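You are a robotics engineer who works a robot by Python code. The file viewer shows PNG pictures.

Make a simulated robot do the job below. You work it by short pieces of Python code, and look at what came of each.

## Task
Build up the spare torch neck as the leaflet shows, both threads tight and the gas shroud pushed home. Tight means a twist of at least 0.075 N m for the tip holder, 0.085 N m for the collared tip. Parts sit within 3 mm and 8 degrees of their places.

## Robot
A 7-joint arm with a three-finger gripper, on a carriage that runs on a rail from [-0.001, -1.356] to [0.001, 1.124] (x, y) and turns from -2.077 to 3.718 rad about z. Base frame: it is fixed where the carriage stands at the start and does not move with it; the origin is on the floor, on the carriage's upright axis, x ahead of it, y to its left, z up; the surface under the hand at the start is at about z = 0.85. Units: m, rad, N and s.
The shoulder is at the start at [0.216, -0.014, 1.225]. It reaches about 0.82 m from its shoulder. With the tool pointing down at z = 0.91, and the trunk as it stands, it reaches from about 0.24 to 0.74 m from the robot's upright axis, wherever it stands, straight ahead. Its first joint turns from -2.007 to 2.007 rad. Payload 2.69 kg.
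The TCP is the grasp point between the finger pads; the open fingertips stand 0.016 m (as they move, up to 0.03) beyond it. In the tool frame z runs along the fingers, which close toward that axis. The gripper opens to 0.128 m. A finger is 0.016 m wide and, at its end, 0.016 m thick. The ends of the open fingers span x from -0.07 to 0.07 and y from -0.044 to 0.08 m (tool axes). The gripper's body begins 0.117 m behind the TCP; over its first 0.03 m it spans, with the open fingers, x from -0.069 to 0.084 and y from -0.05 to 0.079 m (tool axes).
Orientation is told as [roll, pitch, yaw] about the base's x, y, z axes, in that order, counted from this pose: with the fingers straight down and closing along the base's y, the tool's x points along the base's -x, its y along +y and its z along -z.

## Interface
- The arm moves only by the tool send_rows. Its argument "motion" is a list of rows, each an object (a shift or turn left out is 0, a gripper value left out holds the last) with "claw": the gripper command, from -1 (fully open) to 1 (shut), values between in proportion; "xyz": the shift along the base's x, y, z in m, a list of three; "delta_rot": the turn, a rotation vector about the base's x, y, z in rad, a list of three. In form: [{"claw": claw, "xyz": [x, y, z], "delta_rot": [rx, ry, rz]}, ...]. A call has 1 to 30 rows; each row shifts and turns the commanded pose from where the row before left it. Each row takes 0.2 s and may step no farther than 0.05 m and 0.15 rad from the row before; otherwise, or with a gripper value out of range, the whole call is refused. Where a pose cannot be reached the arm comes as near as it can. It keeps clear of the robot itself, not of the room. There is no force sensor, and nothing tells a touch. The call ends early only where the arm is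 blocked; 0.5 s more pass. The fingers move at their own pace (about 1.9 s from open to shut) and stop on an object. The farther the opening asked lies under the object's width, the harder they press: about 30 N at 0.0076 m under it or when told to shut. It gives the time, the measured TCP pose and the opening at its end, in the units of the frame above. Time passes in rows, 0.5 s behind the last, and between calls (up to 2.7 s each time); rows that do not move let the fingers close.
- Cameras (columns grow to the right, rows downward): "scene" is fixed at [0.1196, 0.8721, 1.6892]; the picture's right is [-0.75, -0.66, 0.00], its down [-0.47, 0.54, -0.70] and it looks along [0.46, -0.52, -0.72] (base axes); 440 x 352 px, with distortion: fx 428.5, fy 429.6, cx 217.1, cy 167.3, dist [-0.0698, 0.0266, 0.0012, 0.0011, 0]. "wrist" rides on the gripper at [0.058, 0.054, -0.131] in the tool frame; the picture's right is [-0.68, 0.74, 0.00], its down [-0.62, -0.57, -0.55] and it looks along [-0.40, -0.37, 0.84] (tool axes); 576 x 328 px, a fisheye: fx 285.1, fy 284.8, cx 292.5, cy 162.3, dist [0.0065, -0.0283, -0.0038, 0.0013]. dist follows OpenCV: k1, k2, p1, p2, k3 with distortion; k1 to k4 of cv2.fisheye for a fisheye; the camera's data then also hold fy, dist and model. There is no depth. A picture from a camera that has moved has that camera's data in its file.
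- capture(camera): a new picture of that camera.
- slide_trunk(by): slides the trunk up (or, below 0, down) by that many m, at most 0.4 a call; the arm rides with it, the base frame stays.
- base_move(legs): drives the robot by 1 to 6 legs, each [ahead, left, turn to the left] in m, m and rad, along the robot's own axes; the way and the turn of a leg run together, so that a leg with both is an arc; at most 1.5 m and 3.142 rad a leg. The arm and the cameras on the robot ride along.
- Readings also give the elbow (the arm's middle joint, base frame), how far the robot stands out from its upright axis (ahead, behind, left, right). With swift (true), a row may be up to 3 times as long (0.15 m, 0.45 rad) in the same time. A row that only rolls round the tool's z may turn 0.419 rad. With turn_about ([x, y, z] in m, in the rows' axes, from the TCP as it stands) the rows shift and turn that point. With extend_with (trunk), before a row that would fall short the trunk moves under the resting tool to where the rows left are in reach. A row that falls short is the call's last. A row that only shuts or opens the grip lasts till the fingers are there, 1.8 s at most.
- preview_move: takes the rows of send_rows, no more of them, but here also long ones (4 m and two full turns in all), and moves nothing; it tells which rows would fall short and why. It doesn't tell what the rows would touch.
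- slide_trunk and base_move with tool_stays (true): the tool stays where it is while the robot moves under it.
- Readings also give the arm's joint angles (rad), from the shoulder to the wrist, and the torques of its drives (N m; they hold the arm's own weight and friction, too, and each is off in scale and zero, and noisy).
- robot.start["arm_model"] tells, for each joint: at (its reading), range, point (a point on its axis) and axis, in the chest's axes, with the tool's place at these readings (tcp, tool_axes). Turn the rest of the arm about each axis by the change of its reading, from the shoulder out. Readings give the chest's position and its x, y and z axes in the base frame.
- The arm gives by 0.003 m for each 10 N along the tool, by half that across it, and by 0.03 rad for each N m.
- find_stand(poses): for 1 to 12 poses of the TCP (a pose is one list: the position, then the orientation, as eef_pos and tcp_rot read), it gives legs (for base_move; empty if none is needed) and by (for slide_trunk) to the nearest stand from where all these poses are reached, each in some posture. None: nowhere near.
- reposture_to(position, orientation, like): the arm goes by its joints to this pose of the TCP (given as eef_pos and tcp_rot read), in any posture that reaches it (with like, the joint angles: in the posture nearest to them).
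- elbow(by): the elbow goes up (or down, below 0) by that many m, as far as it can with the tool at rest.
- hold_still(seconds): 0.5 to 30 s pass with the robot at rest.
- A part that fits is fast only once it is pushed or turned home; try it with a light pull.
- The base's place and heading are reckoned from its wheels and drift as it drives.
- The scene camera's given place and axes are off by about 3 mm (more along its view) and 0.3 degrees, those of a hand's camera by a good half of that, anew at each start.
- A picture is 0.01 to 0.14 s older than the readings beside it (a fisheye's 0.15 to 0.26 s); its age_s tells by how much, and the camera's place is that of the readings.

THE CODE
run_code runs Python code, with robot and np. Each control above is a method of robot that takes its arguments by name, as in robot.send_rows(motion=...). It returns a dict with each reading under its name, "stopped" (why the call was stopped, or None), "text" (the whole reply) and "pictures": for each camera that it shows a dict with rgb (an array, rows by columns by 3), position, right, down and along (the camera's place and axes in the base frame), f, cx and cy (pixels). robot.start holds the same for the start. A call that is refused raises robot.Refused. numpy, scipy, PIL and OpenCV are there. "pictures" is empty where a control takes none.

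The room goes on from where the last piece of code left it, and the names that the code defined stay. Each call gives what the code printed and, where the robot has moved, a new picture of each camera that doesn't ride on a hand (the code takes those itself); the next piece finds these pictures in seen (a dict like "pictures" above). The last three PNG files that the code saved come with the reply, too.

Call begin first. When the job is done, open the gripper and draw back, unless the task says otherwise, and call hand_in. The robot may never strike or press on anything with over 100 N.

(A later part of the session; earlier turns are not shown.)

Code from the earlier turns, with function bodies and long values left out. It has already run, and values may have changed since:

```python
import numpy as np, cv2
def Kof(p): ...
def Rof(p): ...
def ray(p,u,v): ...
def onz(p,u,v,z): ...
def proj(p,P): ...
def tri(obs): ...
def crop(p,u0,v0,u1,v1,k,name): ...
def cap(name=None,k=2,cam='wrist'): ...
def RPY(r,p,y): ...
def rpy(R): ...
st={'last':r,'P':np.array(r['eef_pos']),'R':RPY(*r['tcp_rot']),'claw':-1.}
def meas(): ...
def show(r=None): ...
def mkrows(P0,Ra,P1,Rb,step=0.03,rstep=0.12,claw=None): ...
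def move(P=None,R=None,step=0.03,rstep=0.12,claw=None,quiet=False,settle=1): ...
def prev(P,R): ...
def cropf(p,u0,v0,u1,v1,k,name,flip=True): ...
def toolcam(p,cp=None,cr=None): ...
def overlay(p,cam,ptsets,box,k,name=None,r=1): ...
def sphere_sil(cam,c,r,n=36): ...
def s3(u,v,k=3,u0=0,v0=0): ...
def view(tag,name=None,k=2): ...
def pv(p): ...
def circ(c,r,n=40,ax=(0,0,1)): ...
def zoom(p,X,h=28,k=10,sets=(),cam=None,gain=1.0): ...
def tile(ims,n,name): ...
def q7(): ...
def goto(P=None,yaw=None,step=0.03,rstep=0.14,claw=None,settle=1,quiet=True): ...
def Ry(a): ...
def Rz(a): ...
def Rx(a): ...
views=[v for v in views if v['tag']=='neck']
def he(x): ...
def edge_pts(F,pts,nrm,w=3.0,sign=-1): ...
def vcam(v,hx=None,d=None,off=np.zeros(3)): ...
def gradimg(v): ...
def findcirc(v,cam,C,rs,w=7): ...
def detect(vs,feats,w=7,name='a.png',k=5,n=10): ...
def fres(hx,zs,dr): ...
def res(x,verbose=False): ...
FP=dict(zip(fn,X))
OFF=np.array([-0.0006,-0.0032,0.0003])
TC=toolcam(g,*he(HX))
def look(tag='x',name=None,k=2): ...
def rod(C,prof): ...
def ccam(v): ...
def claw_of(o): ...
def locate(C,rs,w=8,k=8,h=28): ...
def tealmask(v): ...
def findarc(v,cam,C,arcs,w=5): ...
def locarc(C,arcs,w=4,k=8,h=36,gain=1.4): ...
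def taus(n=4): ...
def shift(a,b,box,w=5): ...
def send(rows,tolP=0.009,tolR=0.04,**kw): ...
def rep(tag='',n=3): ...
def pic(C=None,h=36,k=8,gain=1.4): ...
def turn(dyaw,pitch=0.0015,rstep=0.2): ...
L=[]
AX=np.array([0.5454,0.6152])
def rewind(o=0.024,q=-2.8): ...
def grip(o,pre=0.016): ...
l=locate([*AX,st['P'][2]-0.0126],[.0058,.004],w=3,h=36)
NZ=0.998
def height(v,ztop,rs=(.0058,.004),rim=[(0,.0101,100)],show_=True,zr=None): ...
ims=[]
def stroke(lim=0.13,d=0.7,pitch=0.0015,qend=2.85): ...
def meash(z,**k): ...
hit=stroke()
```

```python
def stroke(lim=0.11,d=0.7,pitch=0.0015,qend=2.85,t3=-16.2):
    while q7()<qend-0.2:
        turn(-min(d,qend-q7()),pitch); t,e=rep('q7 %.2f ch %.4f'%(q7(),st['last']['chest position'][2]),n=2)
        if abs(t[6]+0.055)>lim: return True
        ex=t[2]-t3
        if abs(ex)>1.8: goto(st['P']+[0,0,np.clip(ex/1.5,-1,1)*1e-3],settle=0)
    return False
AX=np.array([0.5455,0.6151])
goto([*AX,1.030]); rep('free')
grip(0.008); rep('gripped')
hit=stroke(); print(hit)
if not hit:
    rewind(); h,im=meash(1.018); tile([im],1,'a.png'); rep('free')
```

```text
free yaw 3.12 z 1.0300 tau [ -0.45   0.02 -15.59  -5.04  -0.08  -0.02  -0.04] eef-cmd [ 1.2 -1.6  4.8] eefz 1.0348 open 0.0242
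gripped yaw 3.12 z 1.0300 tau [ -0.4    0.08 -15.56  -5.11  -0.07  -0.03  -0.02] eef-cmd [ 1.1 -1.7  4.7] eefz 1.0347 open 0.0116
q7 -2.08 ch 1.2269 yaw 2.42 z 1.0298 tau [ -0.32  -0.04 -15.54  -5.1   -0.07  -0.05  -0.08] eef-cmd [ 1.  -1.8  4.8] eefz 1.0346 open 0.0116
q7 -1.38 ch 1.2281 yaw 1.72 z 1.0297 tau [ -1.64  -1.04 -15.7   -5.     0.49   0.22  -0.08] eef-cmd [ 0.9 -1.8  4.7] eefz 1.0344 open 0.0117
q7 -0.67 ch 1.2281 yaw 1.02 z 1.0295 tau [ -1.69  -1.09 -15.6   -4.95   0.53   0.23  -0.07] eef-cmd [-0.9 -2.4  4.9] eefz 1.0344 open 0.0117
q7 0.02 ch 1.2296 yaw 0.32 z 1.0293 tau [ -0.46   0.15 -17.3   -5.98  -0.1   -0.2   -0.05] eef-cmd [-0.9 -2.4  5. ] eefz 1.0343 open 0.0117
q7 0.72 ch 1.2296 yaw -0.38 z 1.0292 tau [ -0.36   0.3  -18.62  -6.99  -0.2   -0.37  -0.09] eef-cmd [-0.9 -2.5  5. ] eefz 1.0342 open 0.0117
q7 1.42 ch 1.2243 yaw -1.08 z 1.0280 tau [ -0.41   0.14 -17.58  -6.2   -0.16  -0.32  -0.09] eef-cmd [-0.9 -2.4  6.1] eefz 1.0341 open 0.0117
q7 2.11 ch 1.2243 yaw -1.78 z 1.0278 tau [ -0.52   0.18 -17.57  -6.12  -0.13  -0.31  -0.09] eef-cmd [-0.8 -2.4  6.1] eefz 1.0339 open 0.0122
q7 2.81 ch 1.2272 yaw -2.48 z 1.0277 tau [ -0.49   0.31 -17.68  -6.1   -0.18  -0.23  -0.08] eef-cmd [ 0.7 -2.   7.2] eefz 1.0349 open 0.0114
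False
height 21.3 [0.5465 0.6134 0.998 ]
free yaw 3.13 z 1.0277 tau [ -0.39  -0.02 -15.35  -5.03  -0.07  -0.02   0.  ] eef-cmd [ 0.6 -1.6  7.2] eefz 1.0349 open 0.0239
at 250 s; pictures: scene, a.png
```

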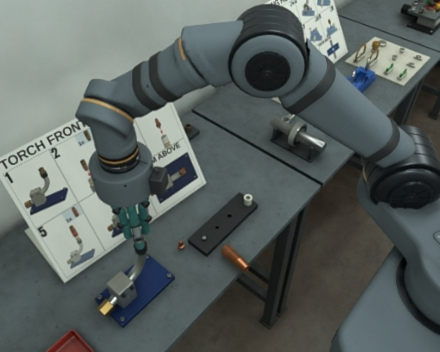

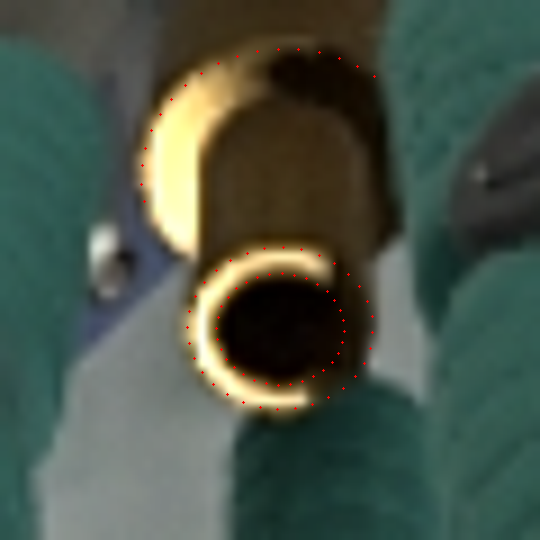

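```python
st['P'][2]+=0.0047
goto([*AX,1.0312]); rep('free')
grip(0.008); rep('gripped')
hit=stroke(d=0.47); print(hit)
if not hit:
    rewind(); h,im=meash(1.018); tile([im],1,'a.png'); rep('free')
```

```text
free yaw 3.13 z 1.0312 tau [ -0.45   0.06 -15.49  -5.07  -0.07  -0.02  -0.03] eef-cmd [-0.8 -1.3  1.7] eefz 1.0329 open 0.0239
gripped yaw 3.13 z 1.0312 tau [ -0.61  -0.09 -15.52  -5.15  -0.03  -0.04  -0.05] eef-cmd [ 0.9 -1.9  2.4] eefz 1.0336 open 0.0123
q7 -2.32 ch 1.2237 yaw 2.66 z 1.0311 tau [ -1.53  -1.04 -15.56  -4.74   0.46   0.22  -0.08] eef-cmd [ 0.8 -1.9  2.4] eefz 1.0335 open 0.0123
q7 -1.84 ch 1.2237 yaw 2.19 z 1.0310 tau [ -0.43  -0.1  -15.5   -5.11  -0.04   0.01  -0.1 ] eef-cmd [ 0.7 -1.9  2.4] eefz 1.0334 open 0.0123
q7 -1.38 ch 1.2236 yaw 1.72 z 1.0309 tau [ -0.48   0.3  -17.94  -6.74  -0.18  -0.25  -0.06] eef-cmd [ 0.8 -1.8  2.4] eefz 1.0333 open 0.0123
q7 -0.90 ch 1.2261 yaw 1.25 z 1.0308 tau [ -0.45   0.36 -18.5   -6.92  -0.18  -0.37  -0.1 ] eef-cmd [ 0.8 -1.9  2.5] eefz 1.0333 open 0.0123
q7 -0.43 ch 1.2261 yaw 0.78 z 1.0296 tau [ -0.38   0.1  -17.22  -6.14  -0.1   -0.28  -0.1 ] eef-cmd [ 0.8 -1.9  3.5] eefz 1.0331 open 0.0123
q7 0.03 ch 1.2258 yaw 0.31 z 1.0295 tau [ -0.42   0.   -14.74  -4.54  -0.04  -0.06  -0.04] eef-cmd [ 0.8 -1.8  3.8] eefz 1.0333 open 0.0118
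q7 0.51 ch 1.2211 yaw -0.16 z 1.0294 tau [ -0.37   0.02 -15.54  -5.2   -0.08  -0.04  -0.11] eef-cmd [ 0.6 -1.8  3.7] eefz 1.0331 open 0.0122
q7 0.98 ch 1.2211 yaw -0.63 z 1.0293 tau [ -0.38  -0.1  -15.67  -5.04  -0.02  -0.02  -0.06] eef-cmd [ 0.7 -1.6  3.7] eefz 1.0330 open 0.0117
q7 1.44 ch 1.2211 yaw -1.10 z 1.0292 tau [ -0.42  -0.06 -15.76  -5.17  -0.03  -0.04  -0.05] eef-cmd [ 0.8 -1.7  3.8] eefz 1.0330 open 0.0119
q7 1.91 ch 1.2211 yaw -1.57 z 1.0291 tau [ -0.33  -0.   -15.68  -5.12  -0.08  -0.08  -0.08] eef-cmd [ 0.8 -1.7  3.9] eefz 1.0330 open 0.0116
q7 2.37 ch 1.2159 yaw -2.04 z 1.0290 tau [ -0.5    0.01 -15.52  -5.08  -0.09  -0.    -0.07] eef-cmd [ 0.8 -1.8  3.9] eefz 1.0329 open 0.0118
q7 2.84 ch 1.2159 yaw -2.51 z 1.0289 tau [ -0.44  -0.   -15.61  -5.2   -0.11  -0.07  -0.08] eef-cmd [ 0.7 -1.8  4. ] eefz 1.0329 open 0.0118
False
height 21.3 [0.5454 0.615  0.998 ]
free yaw 3.13 z 1.0289 tau [ -0.39   0.   -15.27  -5.06  -0.09  -0.02  -0.01] eef-cmd [ 0.7 -2.2  3.4] eefz 1.0323 open 0.0238
at 280 s; pictures: scene, a.png
```

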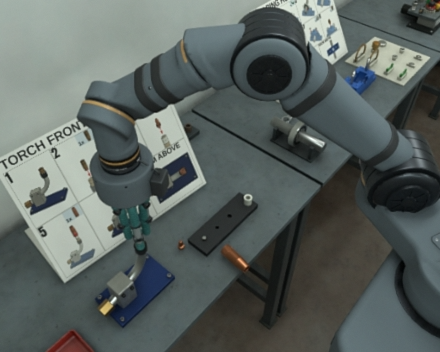

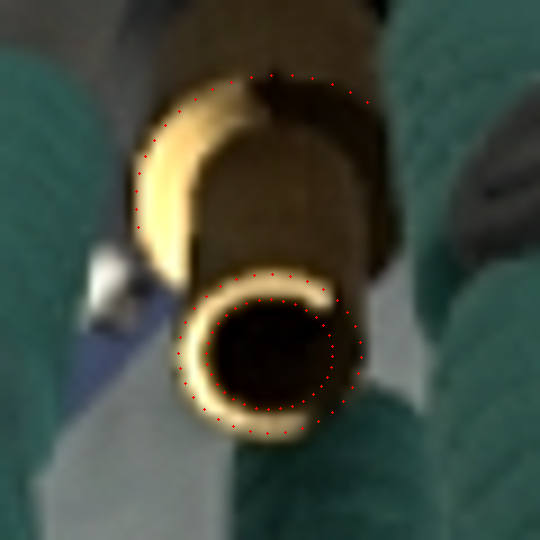

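```python
def tw(d,n=3,tag='',pitch=0.0):
    T=[]
    r=send([{'delta_rot':[0,0,d],'xyz':[0,0,d/(2*np.pi)*pitch]}] if abs(d)<=0.15 else [{'delta_rot':[0,0,d/3],'xyz':[0,0,d/3/(2*np.pi)*pitch]}]*3); st['yaw']+=d; T.append(r['joint torques'][6])
    for i in range(n-1): T.append(send([{'xyz':[0,0,0]}])['joint torques'][6])
    r=st['last']; print(tag,'d',d,'q7',r['joint angles'][6],'yawerr %.3f'%((r['tcp_rot'][2]-st['yaw']+np.pi)%(2*np.pi)-np.pi),'t7',T,'mean %.3f'%np.mean(T),'t3',r['joint torques'][2],'open',r['opening'],'z',r['eef_pos'][2])
    return np.mean(T)
for d in [-0.3,-0.1,-0.1,0.1,0.1]: tw(d,4,'free')
grip(0.0); rep('gripped')
for d in [-0.05,-0.05,-0.1,-0.1,-0.3]: tw(d,4,'grip')
```

```text
free d -0.3 q7 -2.489 yawerr -0.006 t7 [0.0, -0.09, -0.07, -0.05] mean -0.053 t3 -15.24 open 0.0238 z 1.0337
free d -0.1 q7 -2.386 yawerr -0.008 t7 [-0.02, -0.07, -0.06, -0.03] mean -0.045 t3 -15.13 open 0.0238 z 1.0337
free d -0.1 q7 -2.288 yawerr -0.005 t7 [-0.01, -0.09, -0.08, -0.04] mean -0.055 t3 -15.14 open 0.0238 z 1.0337
free d 0.1 q7 -2.379 yawerr -0.014 t7 [-0.07, 0.01, -0.03, -0.03] mean -0.030 t3 -15.18 open 0.0238 z 1.0327
free d 0.1 q7 -2.487 yawerr -0.007 t7 [-0.07, 0.02, -0.01, -0.03] mean -0.022 t3 -15.17 open 0.0238 z 1.0327
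gripped yaw 2.83 z 1.0289 tau [ -1.14  -0.57 -15.22  -5.02   0.26   0.17  -0.03] eef-cmd [-0.2 -2.2  3.8] eefz 1.0327 open 0.0116
grip d -0.05 q7 -2.436 yawerr -0.009 t7 [0.09, 0.06, 0.01, 0.02] mean 0.045 t3 -15.19 open 0.0116 z 1.0327
grip d -0.05 q7 -2.388 yawerr -0.008 t7 [0.08, 0.06, 0.04, 0.04] mean 0.055 t3 -15.27 open 0.0116 z 1.0327
grip d -0.1 q7 -2.285 yawerr -0.009 t7 [0.09, 0.02, 0.01, 0.03] mean 0.037 t3 -15.23 open 0.0116 z 1.0327
grip d -0.1 q7 -2.187 yawerr -0.004 t7 [0.13, 0.08, 0.07, 0.02] mean 0.075 t3 -15.23 open 0.0116 z 1.0327
grip d -0.3 q7 -1.887 yawerr -0.010 t7 [0.06, 0.06, 0.02, 0.01] mean 0.037 t3 -15.16 open 0.0116 z 1.0326
at 299 s; pictures: scene
```

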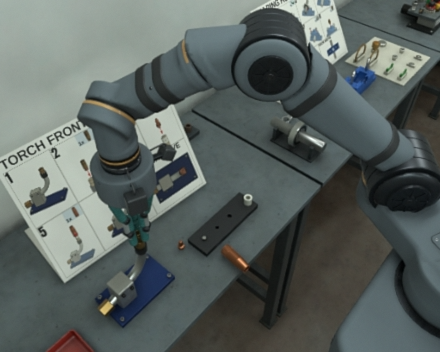

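```python
ims=[pic([*AX,1.008],h=30,k=9,gain=1.8)]
T=[]
for i in range(10):
    T.append(tw(-0.3,1,'grip'))
print(np.mean(T))
ims.append(pic([*AX,1.008],h=30,k=9,gain=1.8))
tile(ims,2,'a.png')
```

```text
grip d -0.3 q7 -1.585 yawerr -0.009 t7 [0.1] mean 0.100 t3 -15.03 open 0.0116 z 1.0326
grip d -0.3 q7 -1.279 yawerr -0.009 t7 [0.09] mean 0.090 t3 -15.24 open 0.0116 z 1.0326
grip d -0.3 q7 -0.979 yawerr -0.009 t7 [0.09] mean 0.090 t3 -15.26 open 0.0119 z 1.0326
grip d -0.3 q7 -0.686 yawerr -0.010 t7 [0.09] mean 0.090 t3 -15.41 open 0.0118 z 1.0326
grip d -0.3 q7 -0.387 yawerr -0.013 t7 [0.06] mean 0.060 t3 -15.66 open 0.0118 z 1.0325
grip d -0.3 q7 -0.089 yawerr -0.007 t7 [0.12] mean 0.120 t3 -15.62 open 0.0122 z 1.0325
grip d -0.3 q7 0.209 yawerr -0.008 t7 [0.1] mean 0.100 t3 -15.61 open 0.0122 z 1.0325
grip d -0.3 q7 0.508 yawerr -0.007 t7 [0.11] mean 0.110 t3 -15.11 open 0.0116 z 1.0325
grip d -0.3 q7 0.817 yawerr -0.008 t7 [0.11] mean 0.110 t3 -15.41 open 0.0116 z 1.0325
grip d -0.3 q7 1.121 yawerr -0.012 t7 [0.07] mean 0.070 t3 -15.2 open 0.0116 z 1.0325
0.094
at 308 s; pictures: scene, a.png
```

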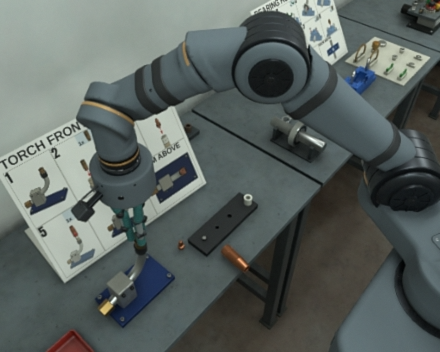

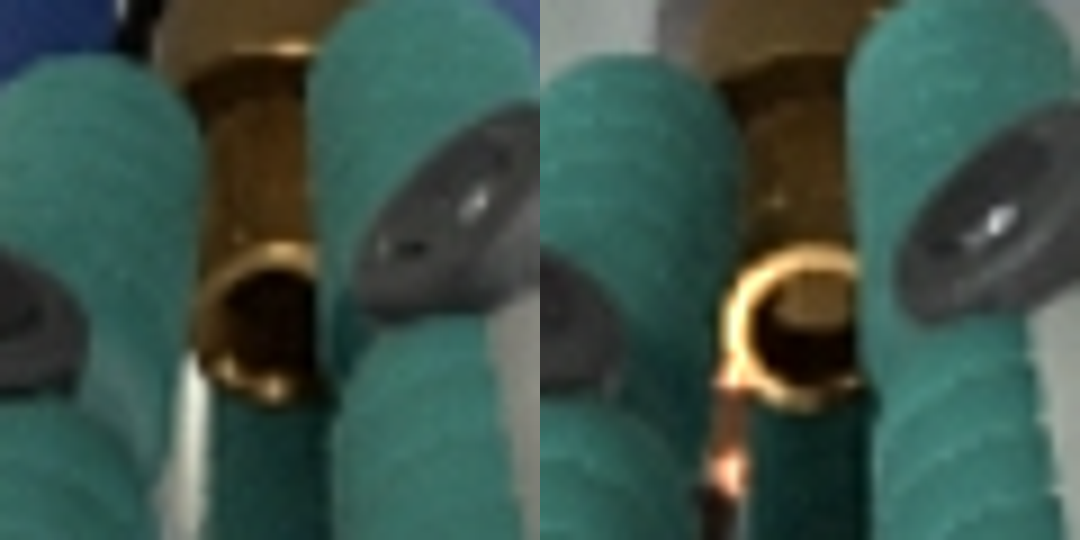

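```python
send([{'claw':claw_of(0.024)},{},{}])
goto(None,st['yaw']+(q7()+1.6),settle=1)
T=[tw(-0.3,1,'free') for i in range(8)]; print('baseline',np.mean(T[1:]))
ims=[];Ls=[]
goto([*AX,1.040])
for yaw in [-0.8,-2.4,0.75,2.3]:
    goto(None,yaw,settle=2)
    v=look(); 
    for zr in [NZ]:
        h,Xr,im=height(v,1.018); print(yaw,round(h,1),Xr,v['eef']-v['cmdP']); ims.append(im)
    cam=ccam(v); c,_,_=findcirc(v,cam,np.array([*AX,1.018]),[.0058,.004],4); Ls.append((cam,*c))
print(tri(Ls))
tile(ims,2,'a.png')
```

```text
free d -0.3 q7 -1.312 yawerr -0.006 t7 [-0.02] mean -0.020 t3 -15.08 open 0.0241 z 1.0328
free d -0.3 q7 -1.007 yawerr -0.008 t7 [0.0] mean 0.000 t3 -15.36 open 0.0241 z 1.0329
free d -0.3 q7 -0.702 yawerr -0.011 t7 [0.0] mean 0.000 t3 -15.31 open 0.0241 z 1.033
free d -0.3 q7 -0.403 yawerr -0.009 t7 [-0.07] mean -0.070 t3 -15.66 open 0.0241 z 1.0323
free d -0.3 q7 -0.106 yawerr -0.007 t7 [0.0] mean 0.000 t3 -15.35 open 0.0241 z 1.0323
free d -0.3 q7 0.194 yawerr -0.010 t7 [-0.03] mean -0.030 t3 -15.58 open 0.0241 z 1.0322
free d -0.3 q7 0.496 yawerr -0.010 t7 [-0.08] mean -0.080 t3 -14.91 open 0.0241 z 1.0326
free d -0.3 q7 0.796 yawerr -0.011 t7 [0.0] mean 0.000 t3 -15.37 open 0.0241 z 1.0323
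baseline -0.025714285714285714
-0.8 21.3 [0.5457 0.6145 0.998 ] [-0.0001 -0.0007  0.0034]
-2.4 21.4 [0.5462 0.6144 0.998 ] [ 0.0004 -0.0014  0.0031]
0.75 18.9 [0.5462 0.6155 0.998 ] [ 0.0008 -0.0016  0.0029]
2.3 20.7 [0.5451 0.6158 0.998 ] [ 0.0003 -0.0019  0.004 ]
(array([0.5455, 0.615 , 1.0192]), [array([ 0.1, -0.8]), array([-0.4,  0.9]), array([-0.4,  0.7]), array([-0.1, -0.8])])
at 326 s; pictures: scene, a.png
```

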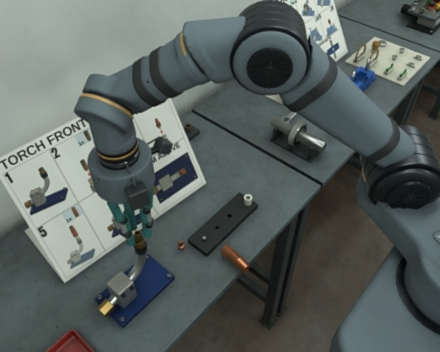

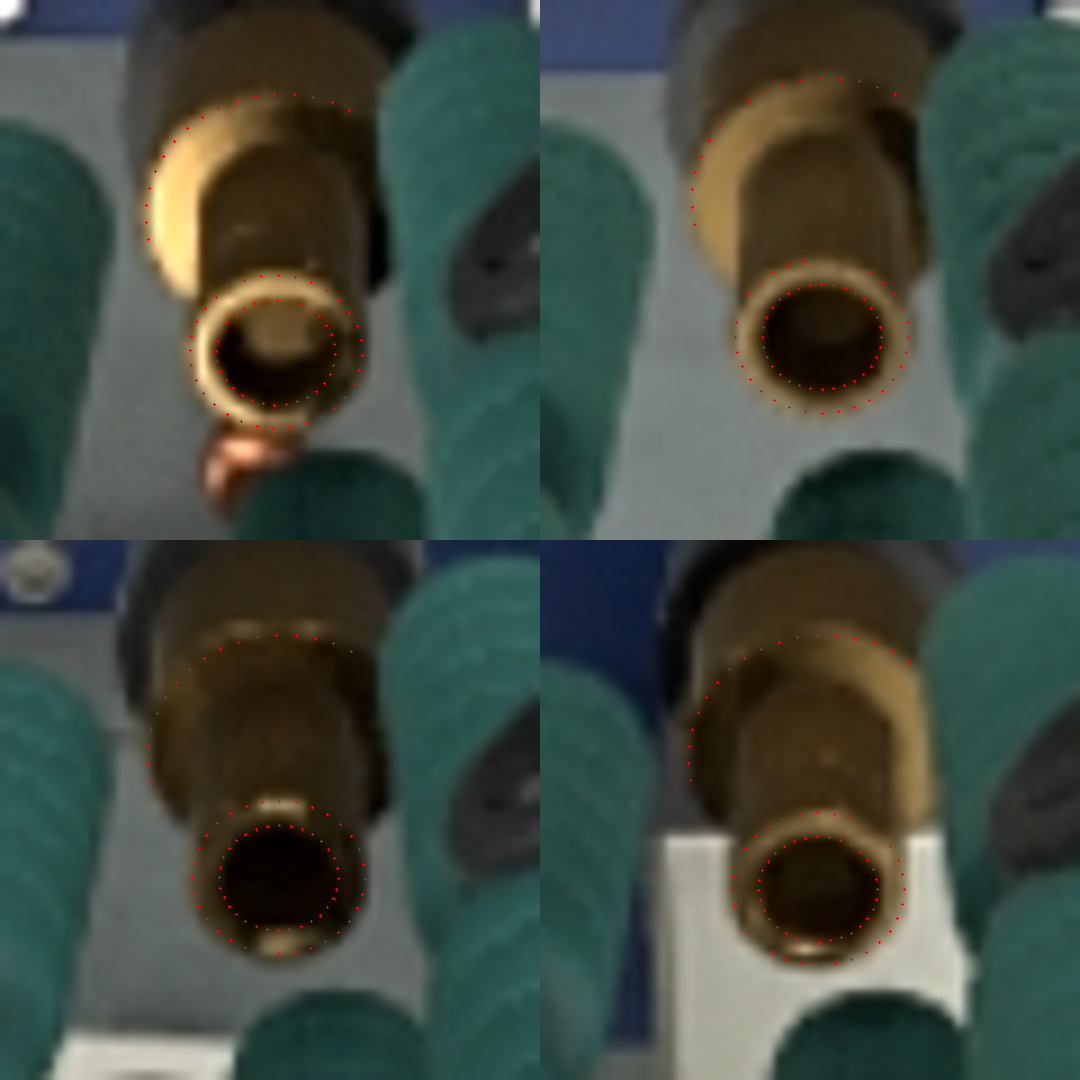

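```python
goto([*AX,1.08],step=0.015,claw=claw_of(0.036))
Dc=FP['diff']-OFF
goto([0.515,0.40,1.08],yaw=0.75)
goto([Dc[0],Dc[1],0.935],settle=2)
L=[]
for yaw in [-2.4,0.75]:
    goto(None,yaw,settle=2)
    l=locate(Dc,[.0098,.0063],w=7,h=36); L.append(l); print(l['X'],l['v']['eef']-l['v']['cmdP'])
print(tri([l['ob'] for l in L])); show()
tile([l['im'] for l in L],2,'a.png')
```

```text
[0.5083 0.3127 0.8839] [ 0.001  -0.0016  0.0028]
[0.5068 0.3127 0.8839] [ 0.0005 -0.0016  0.0026]
(array([0.5076, 0.3127, 0.8821]), [array([0., 0.]), array([0., 0.])])
t 337.3 pos [0.5083, 0.3124, 0.9376] rot [-0.005, -0.002, 0.741] open 0.0353 stopped None 
  q [1.019, -1.091, 0.813, 1.885, -0.136, 0.508, -0.791] tau [-0.9, 0.34, -14.27, -3.4, -0.13, 0.07, 0.01]
at 337 s; pictures: scene, a.png
```

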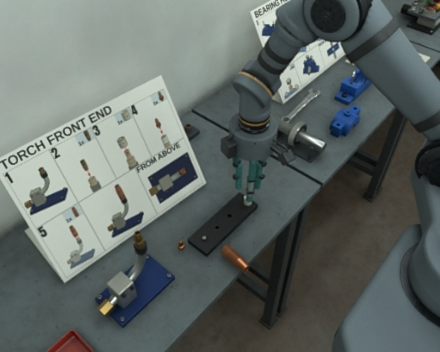

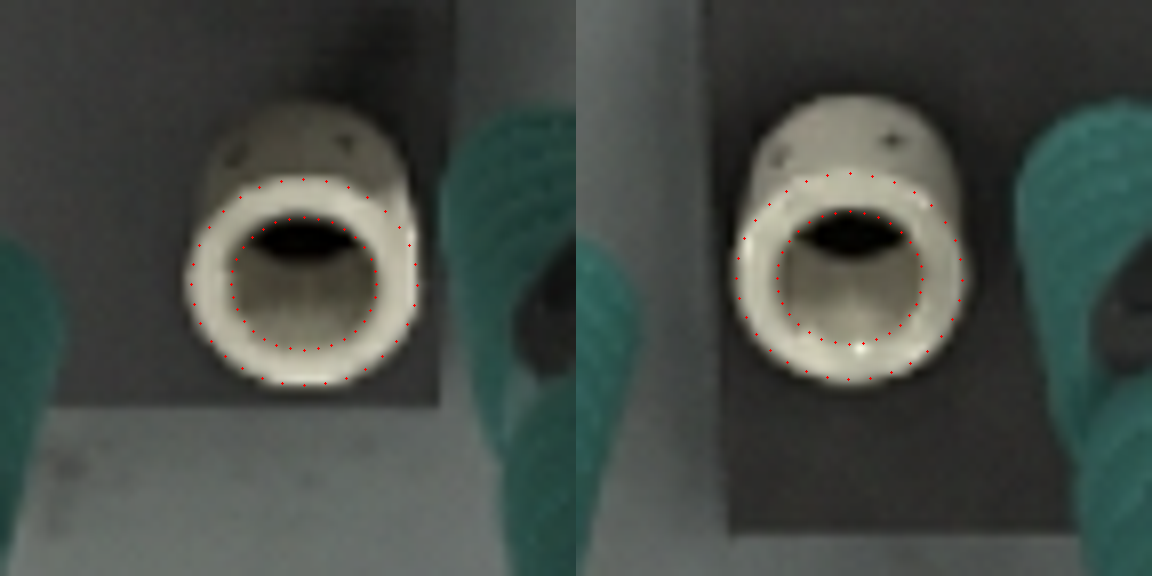

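```python
Dc=np.array([0.5076,0.3127,0.8821])
goto([Dc[0],Dc[1],0.8972],step=0.008,settle=2)
l=locate(Dc,[.0100,.0063],w=4,h=44); d=l['X']-st['P']; print(d); ims=[l['im']]
if np.linalg.norm(d[:2])<0.0015:
    for o in [0.028,0.024,0.0205,0.017]:
        send([{'claw':claw_of(o)},{}]); print(o,st['last']['opening'])
    send([{'claw':claw_of(0.0135)},{},{}]); rep()
    l=locate(Dc,[.0100,.0063],w=4,h=44); print(l['X']-st['P']); ims.append(l['im'])
    goto(st['P']+[0,0,0.03],step=0.008)
    l=locate(Dc+[0,0,0.03],[.0100,.0063],w=4,h=44); print(l['X']-st['P']); ims.append(l['im'])
tile(ims,3,'a.png')
```

```text
[-0.0002  0.0002 -0.0151]
0.028 0.0279
0.024 0.024
0.0205 0.021
0.017 0.0199
 yaw 0.75 z 0.8972 tau [ -0.47   0.01 -14.56  -2.72  -0.05  -0.01  -0.04] eef-cmd [ 2.5 -1.6  2.3] eefz 0.8995 open 0.0195
[ 0.0008 -0.0002 -0.0151]
[ 0.0008 -0.0001 -0.0151]
at 344 s; pictures: scene
```

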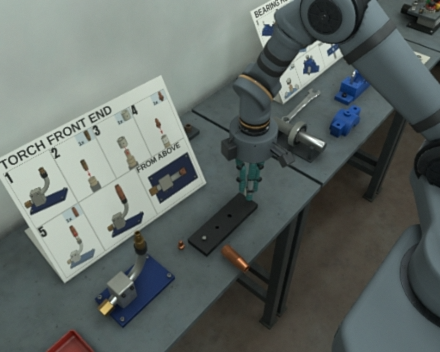

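```python
vs=views[-3:]
ims=[]
for v in vs:
    ims.append(overlay(v,TC,[np.vstack([circ([0,0,0.0151],.0099,36),circ([0,0,0.0151],.0063,24),circ([0,0,0.0348],.0099,36)])],(262,105,322,170),9))
tile(ims,3,'d1.png')
```

```text
at 344 s; pictures: d1.png
```

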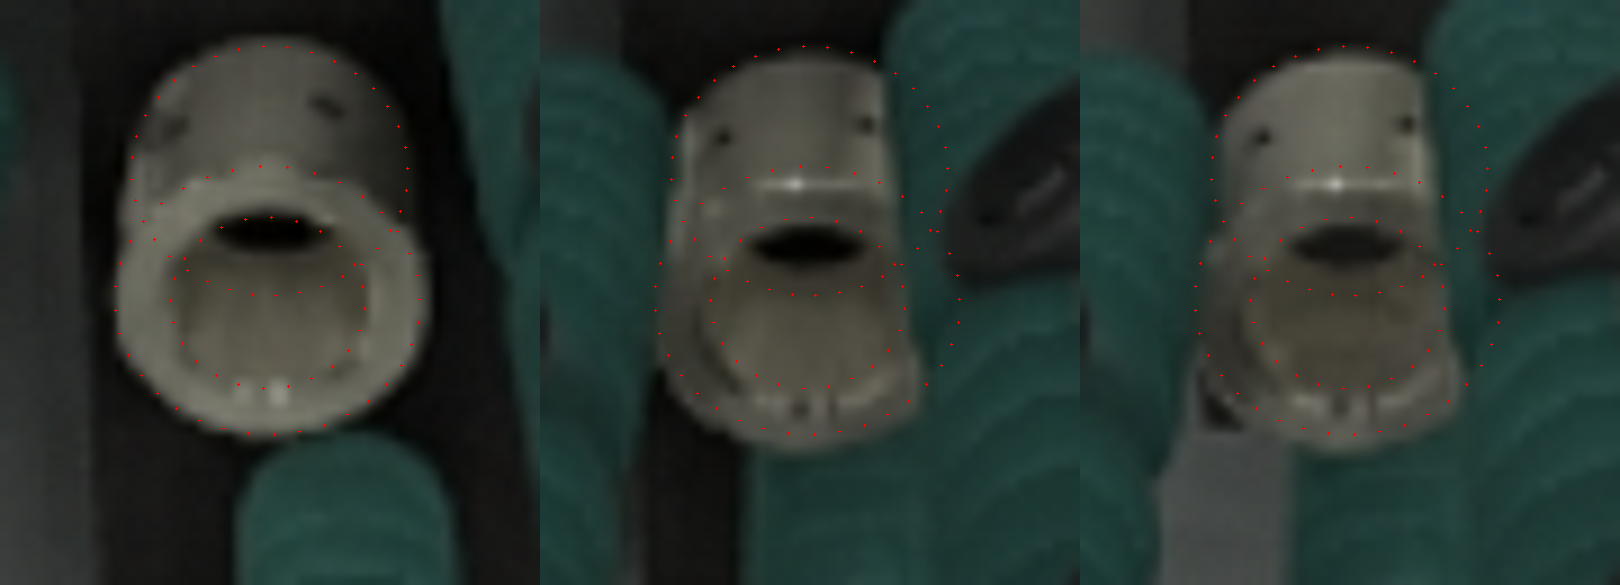

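```python
goto([0.51,0.33,1.10])
goto([*AX,1.10])
HT=np.array([*AX,1.0192])
goto([*AX,1.088],step=0.01,settle=2)
L=[]
for yaw in [-0.8,2.3]:
    goto(None,yaw,settle=2)
    l=locate(HT,[.0058,.004],w=5,h=40); L.append(l); print(l['X'],l['v']['eef']-l['v']['cmdP'])
print(tri([l['ob'] for l in L])); show()
tile([l['im'] for l in L],2,'d2.png')
```

```text
[0.5448 0.6181 1.0192] [ 0.0004 -0.0015  0.0031]
[0.5455 0.6141 1.0192] [-0.0002 -0.0012  0.0029]
(array([0.5452, 0.6161, 1.014 ]), [array([0.5, 0. ]), array([ 0.5, -0. ])])
t 354.3 pos [0.5453, 0.6139, 1.0909] rot [0.003, -0.004, 2.291] open 0.0195 stopped None 
  q [0.333, -0.958, 0.628, 1.461, -0.34, 1.241, -2.011] tau [-0.72, 0.25, -14.29, -5.43, 0.0, 0.05, -0.07]
at 354 s; pictures: scene, d2.png
```

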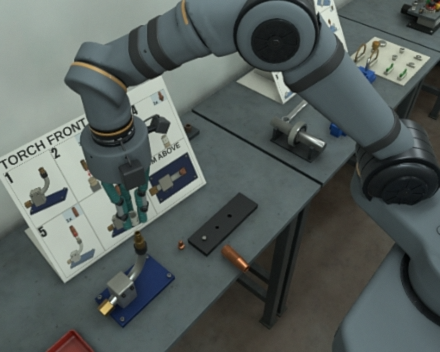

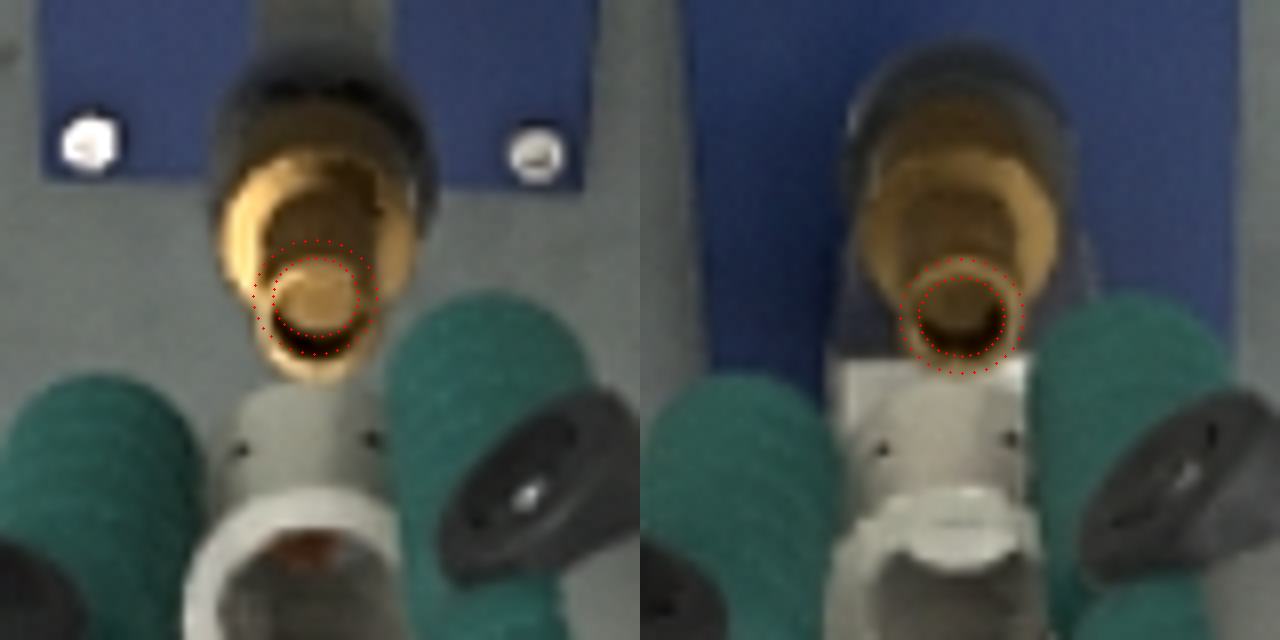

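```python
goto([0.5453,0.6151,1.084],step=0.01)
L=[]
for yaw in [-2.4,0.75]:
    goto(None,yaw,settle=2)
    l=locate(HT,[.0058,.004],w=3,h=40); L.append(l); print(l['X'],l['v']['eef']-l['v']['cmdP'])
print(tri([l['ob'] for l in L])); show()
tile([l['im'] for l in L],2,'d3.png')
```

```text
[0.5456 0.6143 1.0192] [ 0.0012 -0.0015  0.0032]
[0.5446 0.614  1.0192] [ 0.0007 -0.0011  0.0029]
(array([0.5451, 0.6142, 1.018 ]), [array([0.3, 0. ]), array([0.3, 0. ])])
t 361.1 pos [0.546, 0.614, 1.0869] rot [-0.002, -0.007, 0.741] open 0.0195 stopped None 
  q [0.347, -0.979, 0.632, 1.477, -0.335, 1.208, -0.438] tau [0.16, -0.08, -14.78, -4.98, 0.04, -0.11, -0.05]
at 361 s; pictures: scene, d3.png
```

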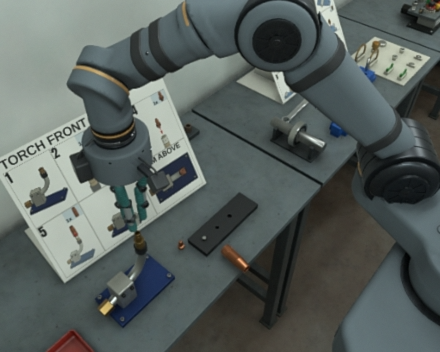

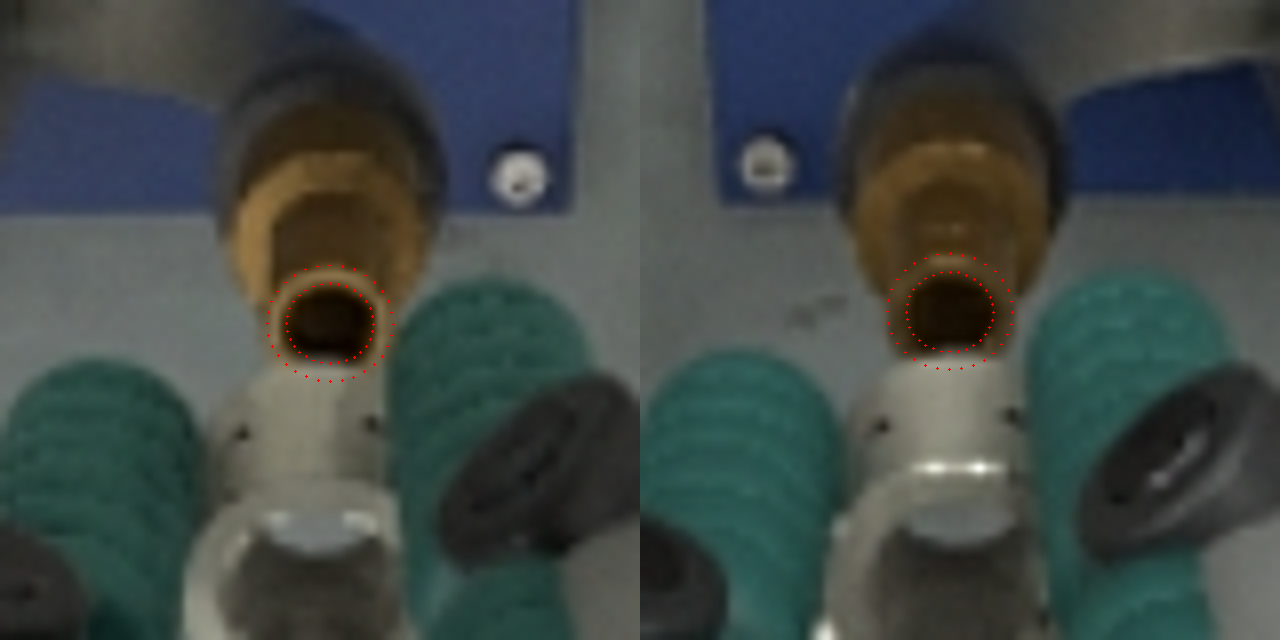

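```python
AX=np.array([0.5452,0.6149])
goto([*AX,1.056],step=0.008,settle=2)
t0,e0=rep('free')
l=locarc([*AX,0.9972],[(0,.0101,100)],w=2.5); print(l['X']); ims=[l['im']]
for z in [1.052,1.050,1.048,1.046,1.042,1.038]:
    goto([*AX,z],step=0.002,settle=0); t,e=rep(n=2)
    if t[2]-t0[2]>1.0: print('contact'); break
ims.append(pic([*AX,1.01]))
tile(ims,2,'d4.png')
```

```text
free yaw 0.75 z 1.0560 tau [ -0.48   0.05 -14.99  -4.99  -0.05  -0.01  -0.04] eef-cmd [ 0.2 -1.2  2.2] eefz 1.0582 open 0.0195
[0.5463 0.6145 0.9972]
 yaw 0.75 z 1.0520 tau [ -0.48   0.04 -15.05  -4.99  -0.03   0.    -0.04] eef-cmd [-0.3 -2.6  2.6] eefz 1.0546 open 0.0195
 yaw 0.75 z 1.0500 tau [ -0.45   0.08 -15.06  -5.01  -0.02  -0.1   -0.02] eef-cmd [ 0.7 -1.4  2.9] eefz 1.0529 open 0.0195
 yaw 0.75 z 1.0480 tau [ -0.48  -0.   -15.09  -4.94  -0.03  -0.06  -0.02] eef-cmd [ 1.  -1.4  2.7] eefz 1.0507 open 0.0195
 yaw 0.75 z 1.0460 tau [ -0.67   0.08 -15.06  -5.09  -0.06   0.01  -0.04] eef-cmd [ 0.1 -1.6  2. ] eefz 1.0480 open 0.0195
 yaw 0.75 z 1.0420 tau [ -0.4    0.08 -15.12  -4.86  -0.04  -0.02  -0.04] eef-cmd [ 1.1 -1.   2.6] eefz 1.0446 open 0.0195
 yaw 0.75 z 1.0380 tau [ -0.54   0.05 -15.36  -4.96  -0.02  -0.02  -0.05] eef-cmd [ 0.2 -1.8  2.2] eefz 1.0402 open 0.0195
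at 371 s; pictures: scene, d4.png
```

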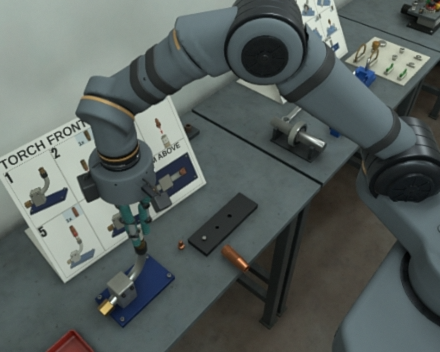

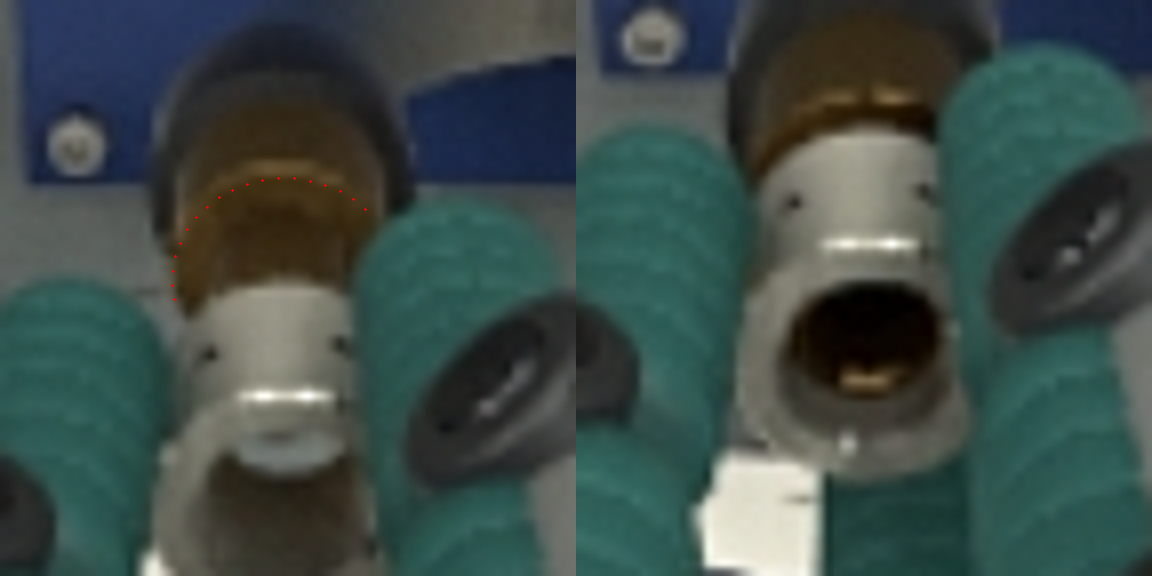

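```python
for z in [1.035,1.033,1.0315,1.030,1.0285,1.027]:
    goto([*AX,z],step=0.002,settle=0); t,e=rep(n=2)
    if t[2]-t0[2]>2.0: print('contact'); break
ims=[pic([*AX,1.01])]
goto(st['P']+[0,0,0.0015],settle=0)
send([{'claw':claw_of(0.034)},{},{}])
ims.append(pic([*AX,1.01]))
goto([*AX,1.052],step=0.006)
L=[]
for yaw in [0.75,2.3,-0.8,-2.4]:
    goto(None,yaw,settle=2)
    l=locate([*AX,1.0175],[.0100,.004],w=3,h=36); L.append(l); print(l['X'],l['v']['eef']-l['v']['cmdP'])
print(tri([l['ob'] for l in L]))
tile(ims+[l['im'] for l in L],3,'d5.png')
```

```text
yaw 0.75 z 1.0350 tau [ -0.43  -0.01 -15.45  -4.9   -0.02  -0.02  -0.05] eef-cmd [ 0.2 -1.7  3.7] eefz 1.0387 open 0.0195
 yaw 0.75 z 1.0330 tau [ -0.44   0.06 -15.48  -4.88  -0.03  -0.04  -0.04] eef-cmd [-0.1 -1.2  1.5] eefz 1.0345 open 0.0195
 yaw 0.75 z 1.0315 tau [ -0.4    0.   -15.39  -4.81  -0.04  -0.03  -0.04] eef-cmd [-0.  -1.4  1.3] eefz 1.0328 open 0.0195
 yaw 0.75 z 1.0300 tau [ -0.4    0.   -14.92  -4.48  -0.03   0.02  -0.04] eef-cmd [ 0.  -1.4  2.2] eefz 1.0322 open 0.0195
 yaw 0.75 z 1.0285 tau [ -0.6    0.08 -13.3   -3.91   0.     0.03  -0.04] eef-cmd [ 0.  -1.4  3.7] eefz 1.0322 open 0.0195
 yaw 0.75 z 1.0270 tau [ -0.8   -0.14 -11.56  -3.05   0.05  -0.01  -0.03] eef-cmd [ 0.  -1.4  5.2] eefz 1.0322 open 0.0195
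contact
[0.5454 0.6141 1.0175] [0.     0.0002 0.003 ]
[0.5452 0.6148 1.0175] [ 0.0012 -0.0025  0.0026]
[0.5452 0.6139 1.0175] [ 0.001  -0.0023  0.0026]
[0.5451 0.6142 1.0175] [-0.0004 -0.0018  0.0026]
(array([0.5452, 0.6142, 1.0181]), [array([0.3, 0.1]), array([-0.1, -0.3]), array([ 0., -0.]), array([-0. ,  0.3])])
at 387 s; pictures: scene, d5.png
```

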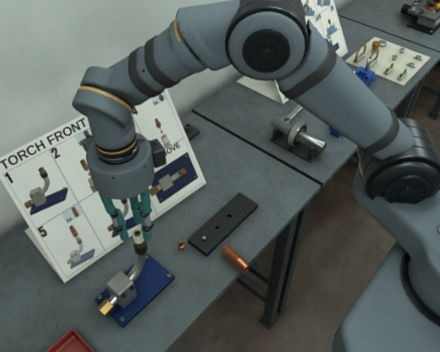

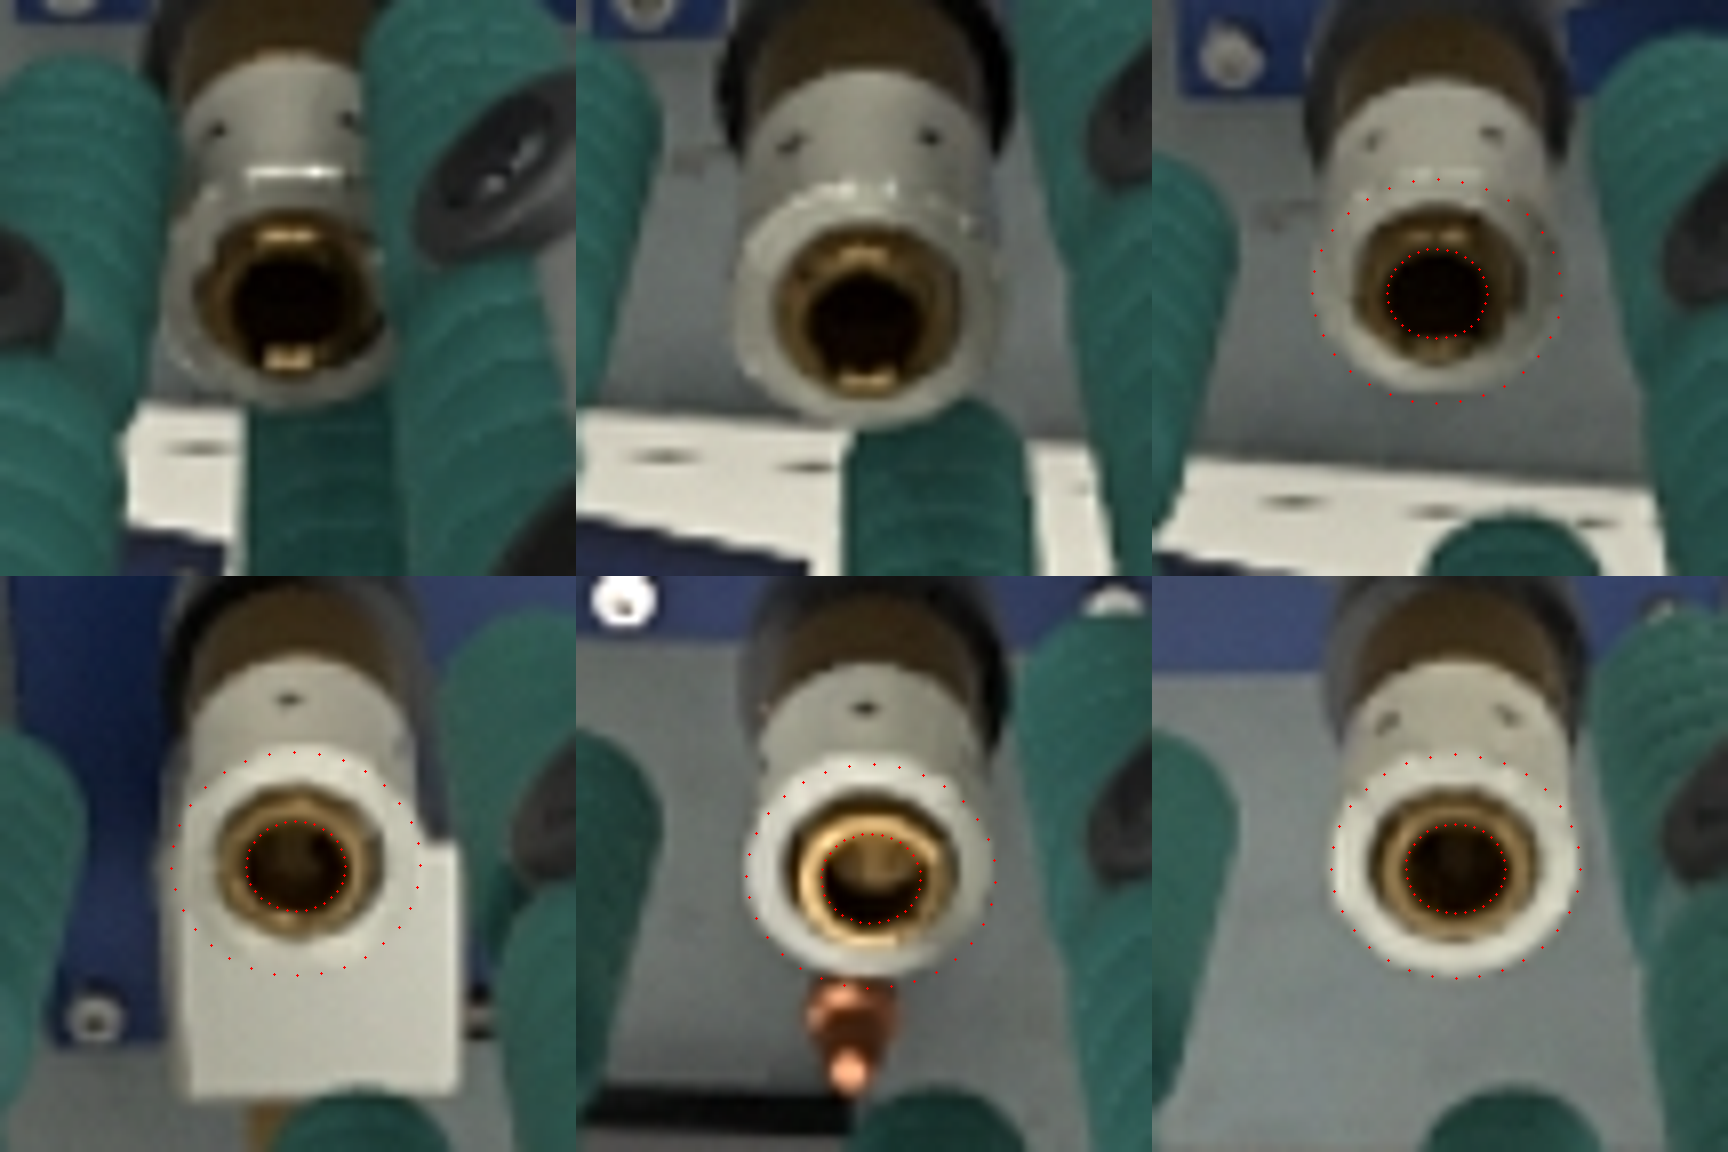

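```python
goto([*AX,1.085],step=0.015)
goto([0.553,0.50,1.085],claw=claw_of(0.05))
Tc=np.array([0.552,0.506,0.865])
goto([0.552,0.506,0.955],settle=2)
TV=[]
for yaw in [-2.4,-0.8,0.75,2.3]:
    goto(None,yaw,settle=2); TV.append(look())
goto([0.50,0.47,0.955],yaw=0.75,claw=claw_of(0.09)); goto([0.475,0.47,0.935],settle=2); TV.append(look('x','t1.png'))
zs=[zoom(v,Tc,h=22,k=13,cam=ccam(v),gain=1.4) for v in TV]
print([tuple(map(int,z[1])) for z in zs],[v['eef']-v['cmdP'] for v in TV]); tile([z[0] for z in zs],3,'t2.png')
```

```text
[(270, 73), (270, 73), (270, 73), (270, 73), (309, 163)] [array([ 0.0004, -0.0008,  0.0025]), array([ 0.0005, -0.0016,  0.0036]), array([ 0.0007, -0.0014,  0.0032]), array([ 0.0007, -0.0016,  0.0033]), array([ 0.0018, -0.0016,  0.0029])]
at 401 s; pictures: scene, t1.png, t2.png
```

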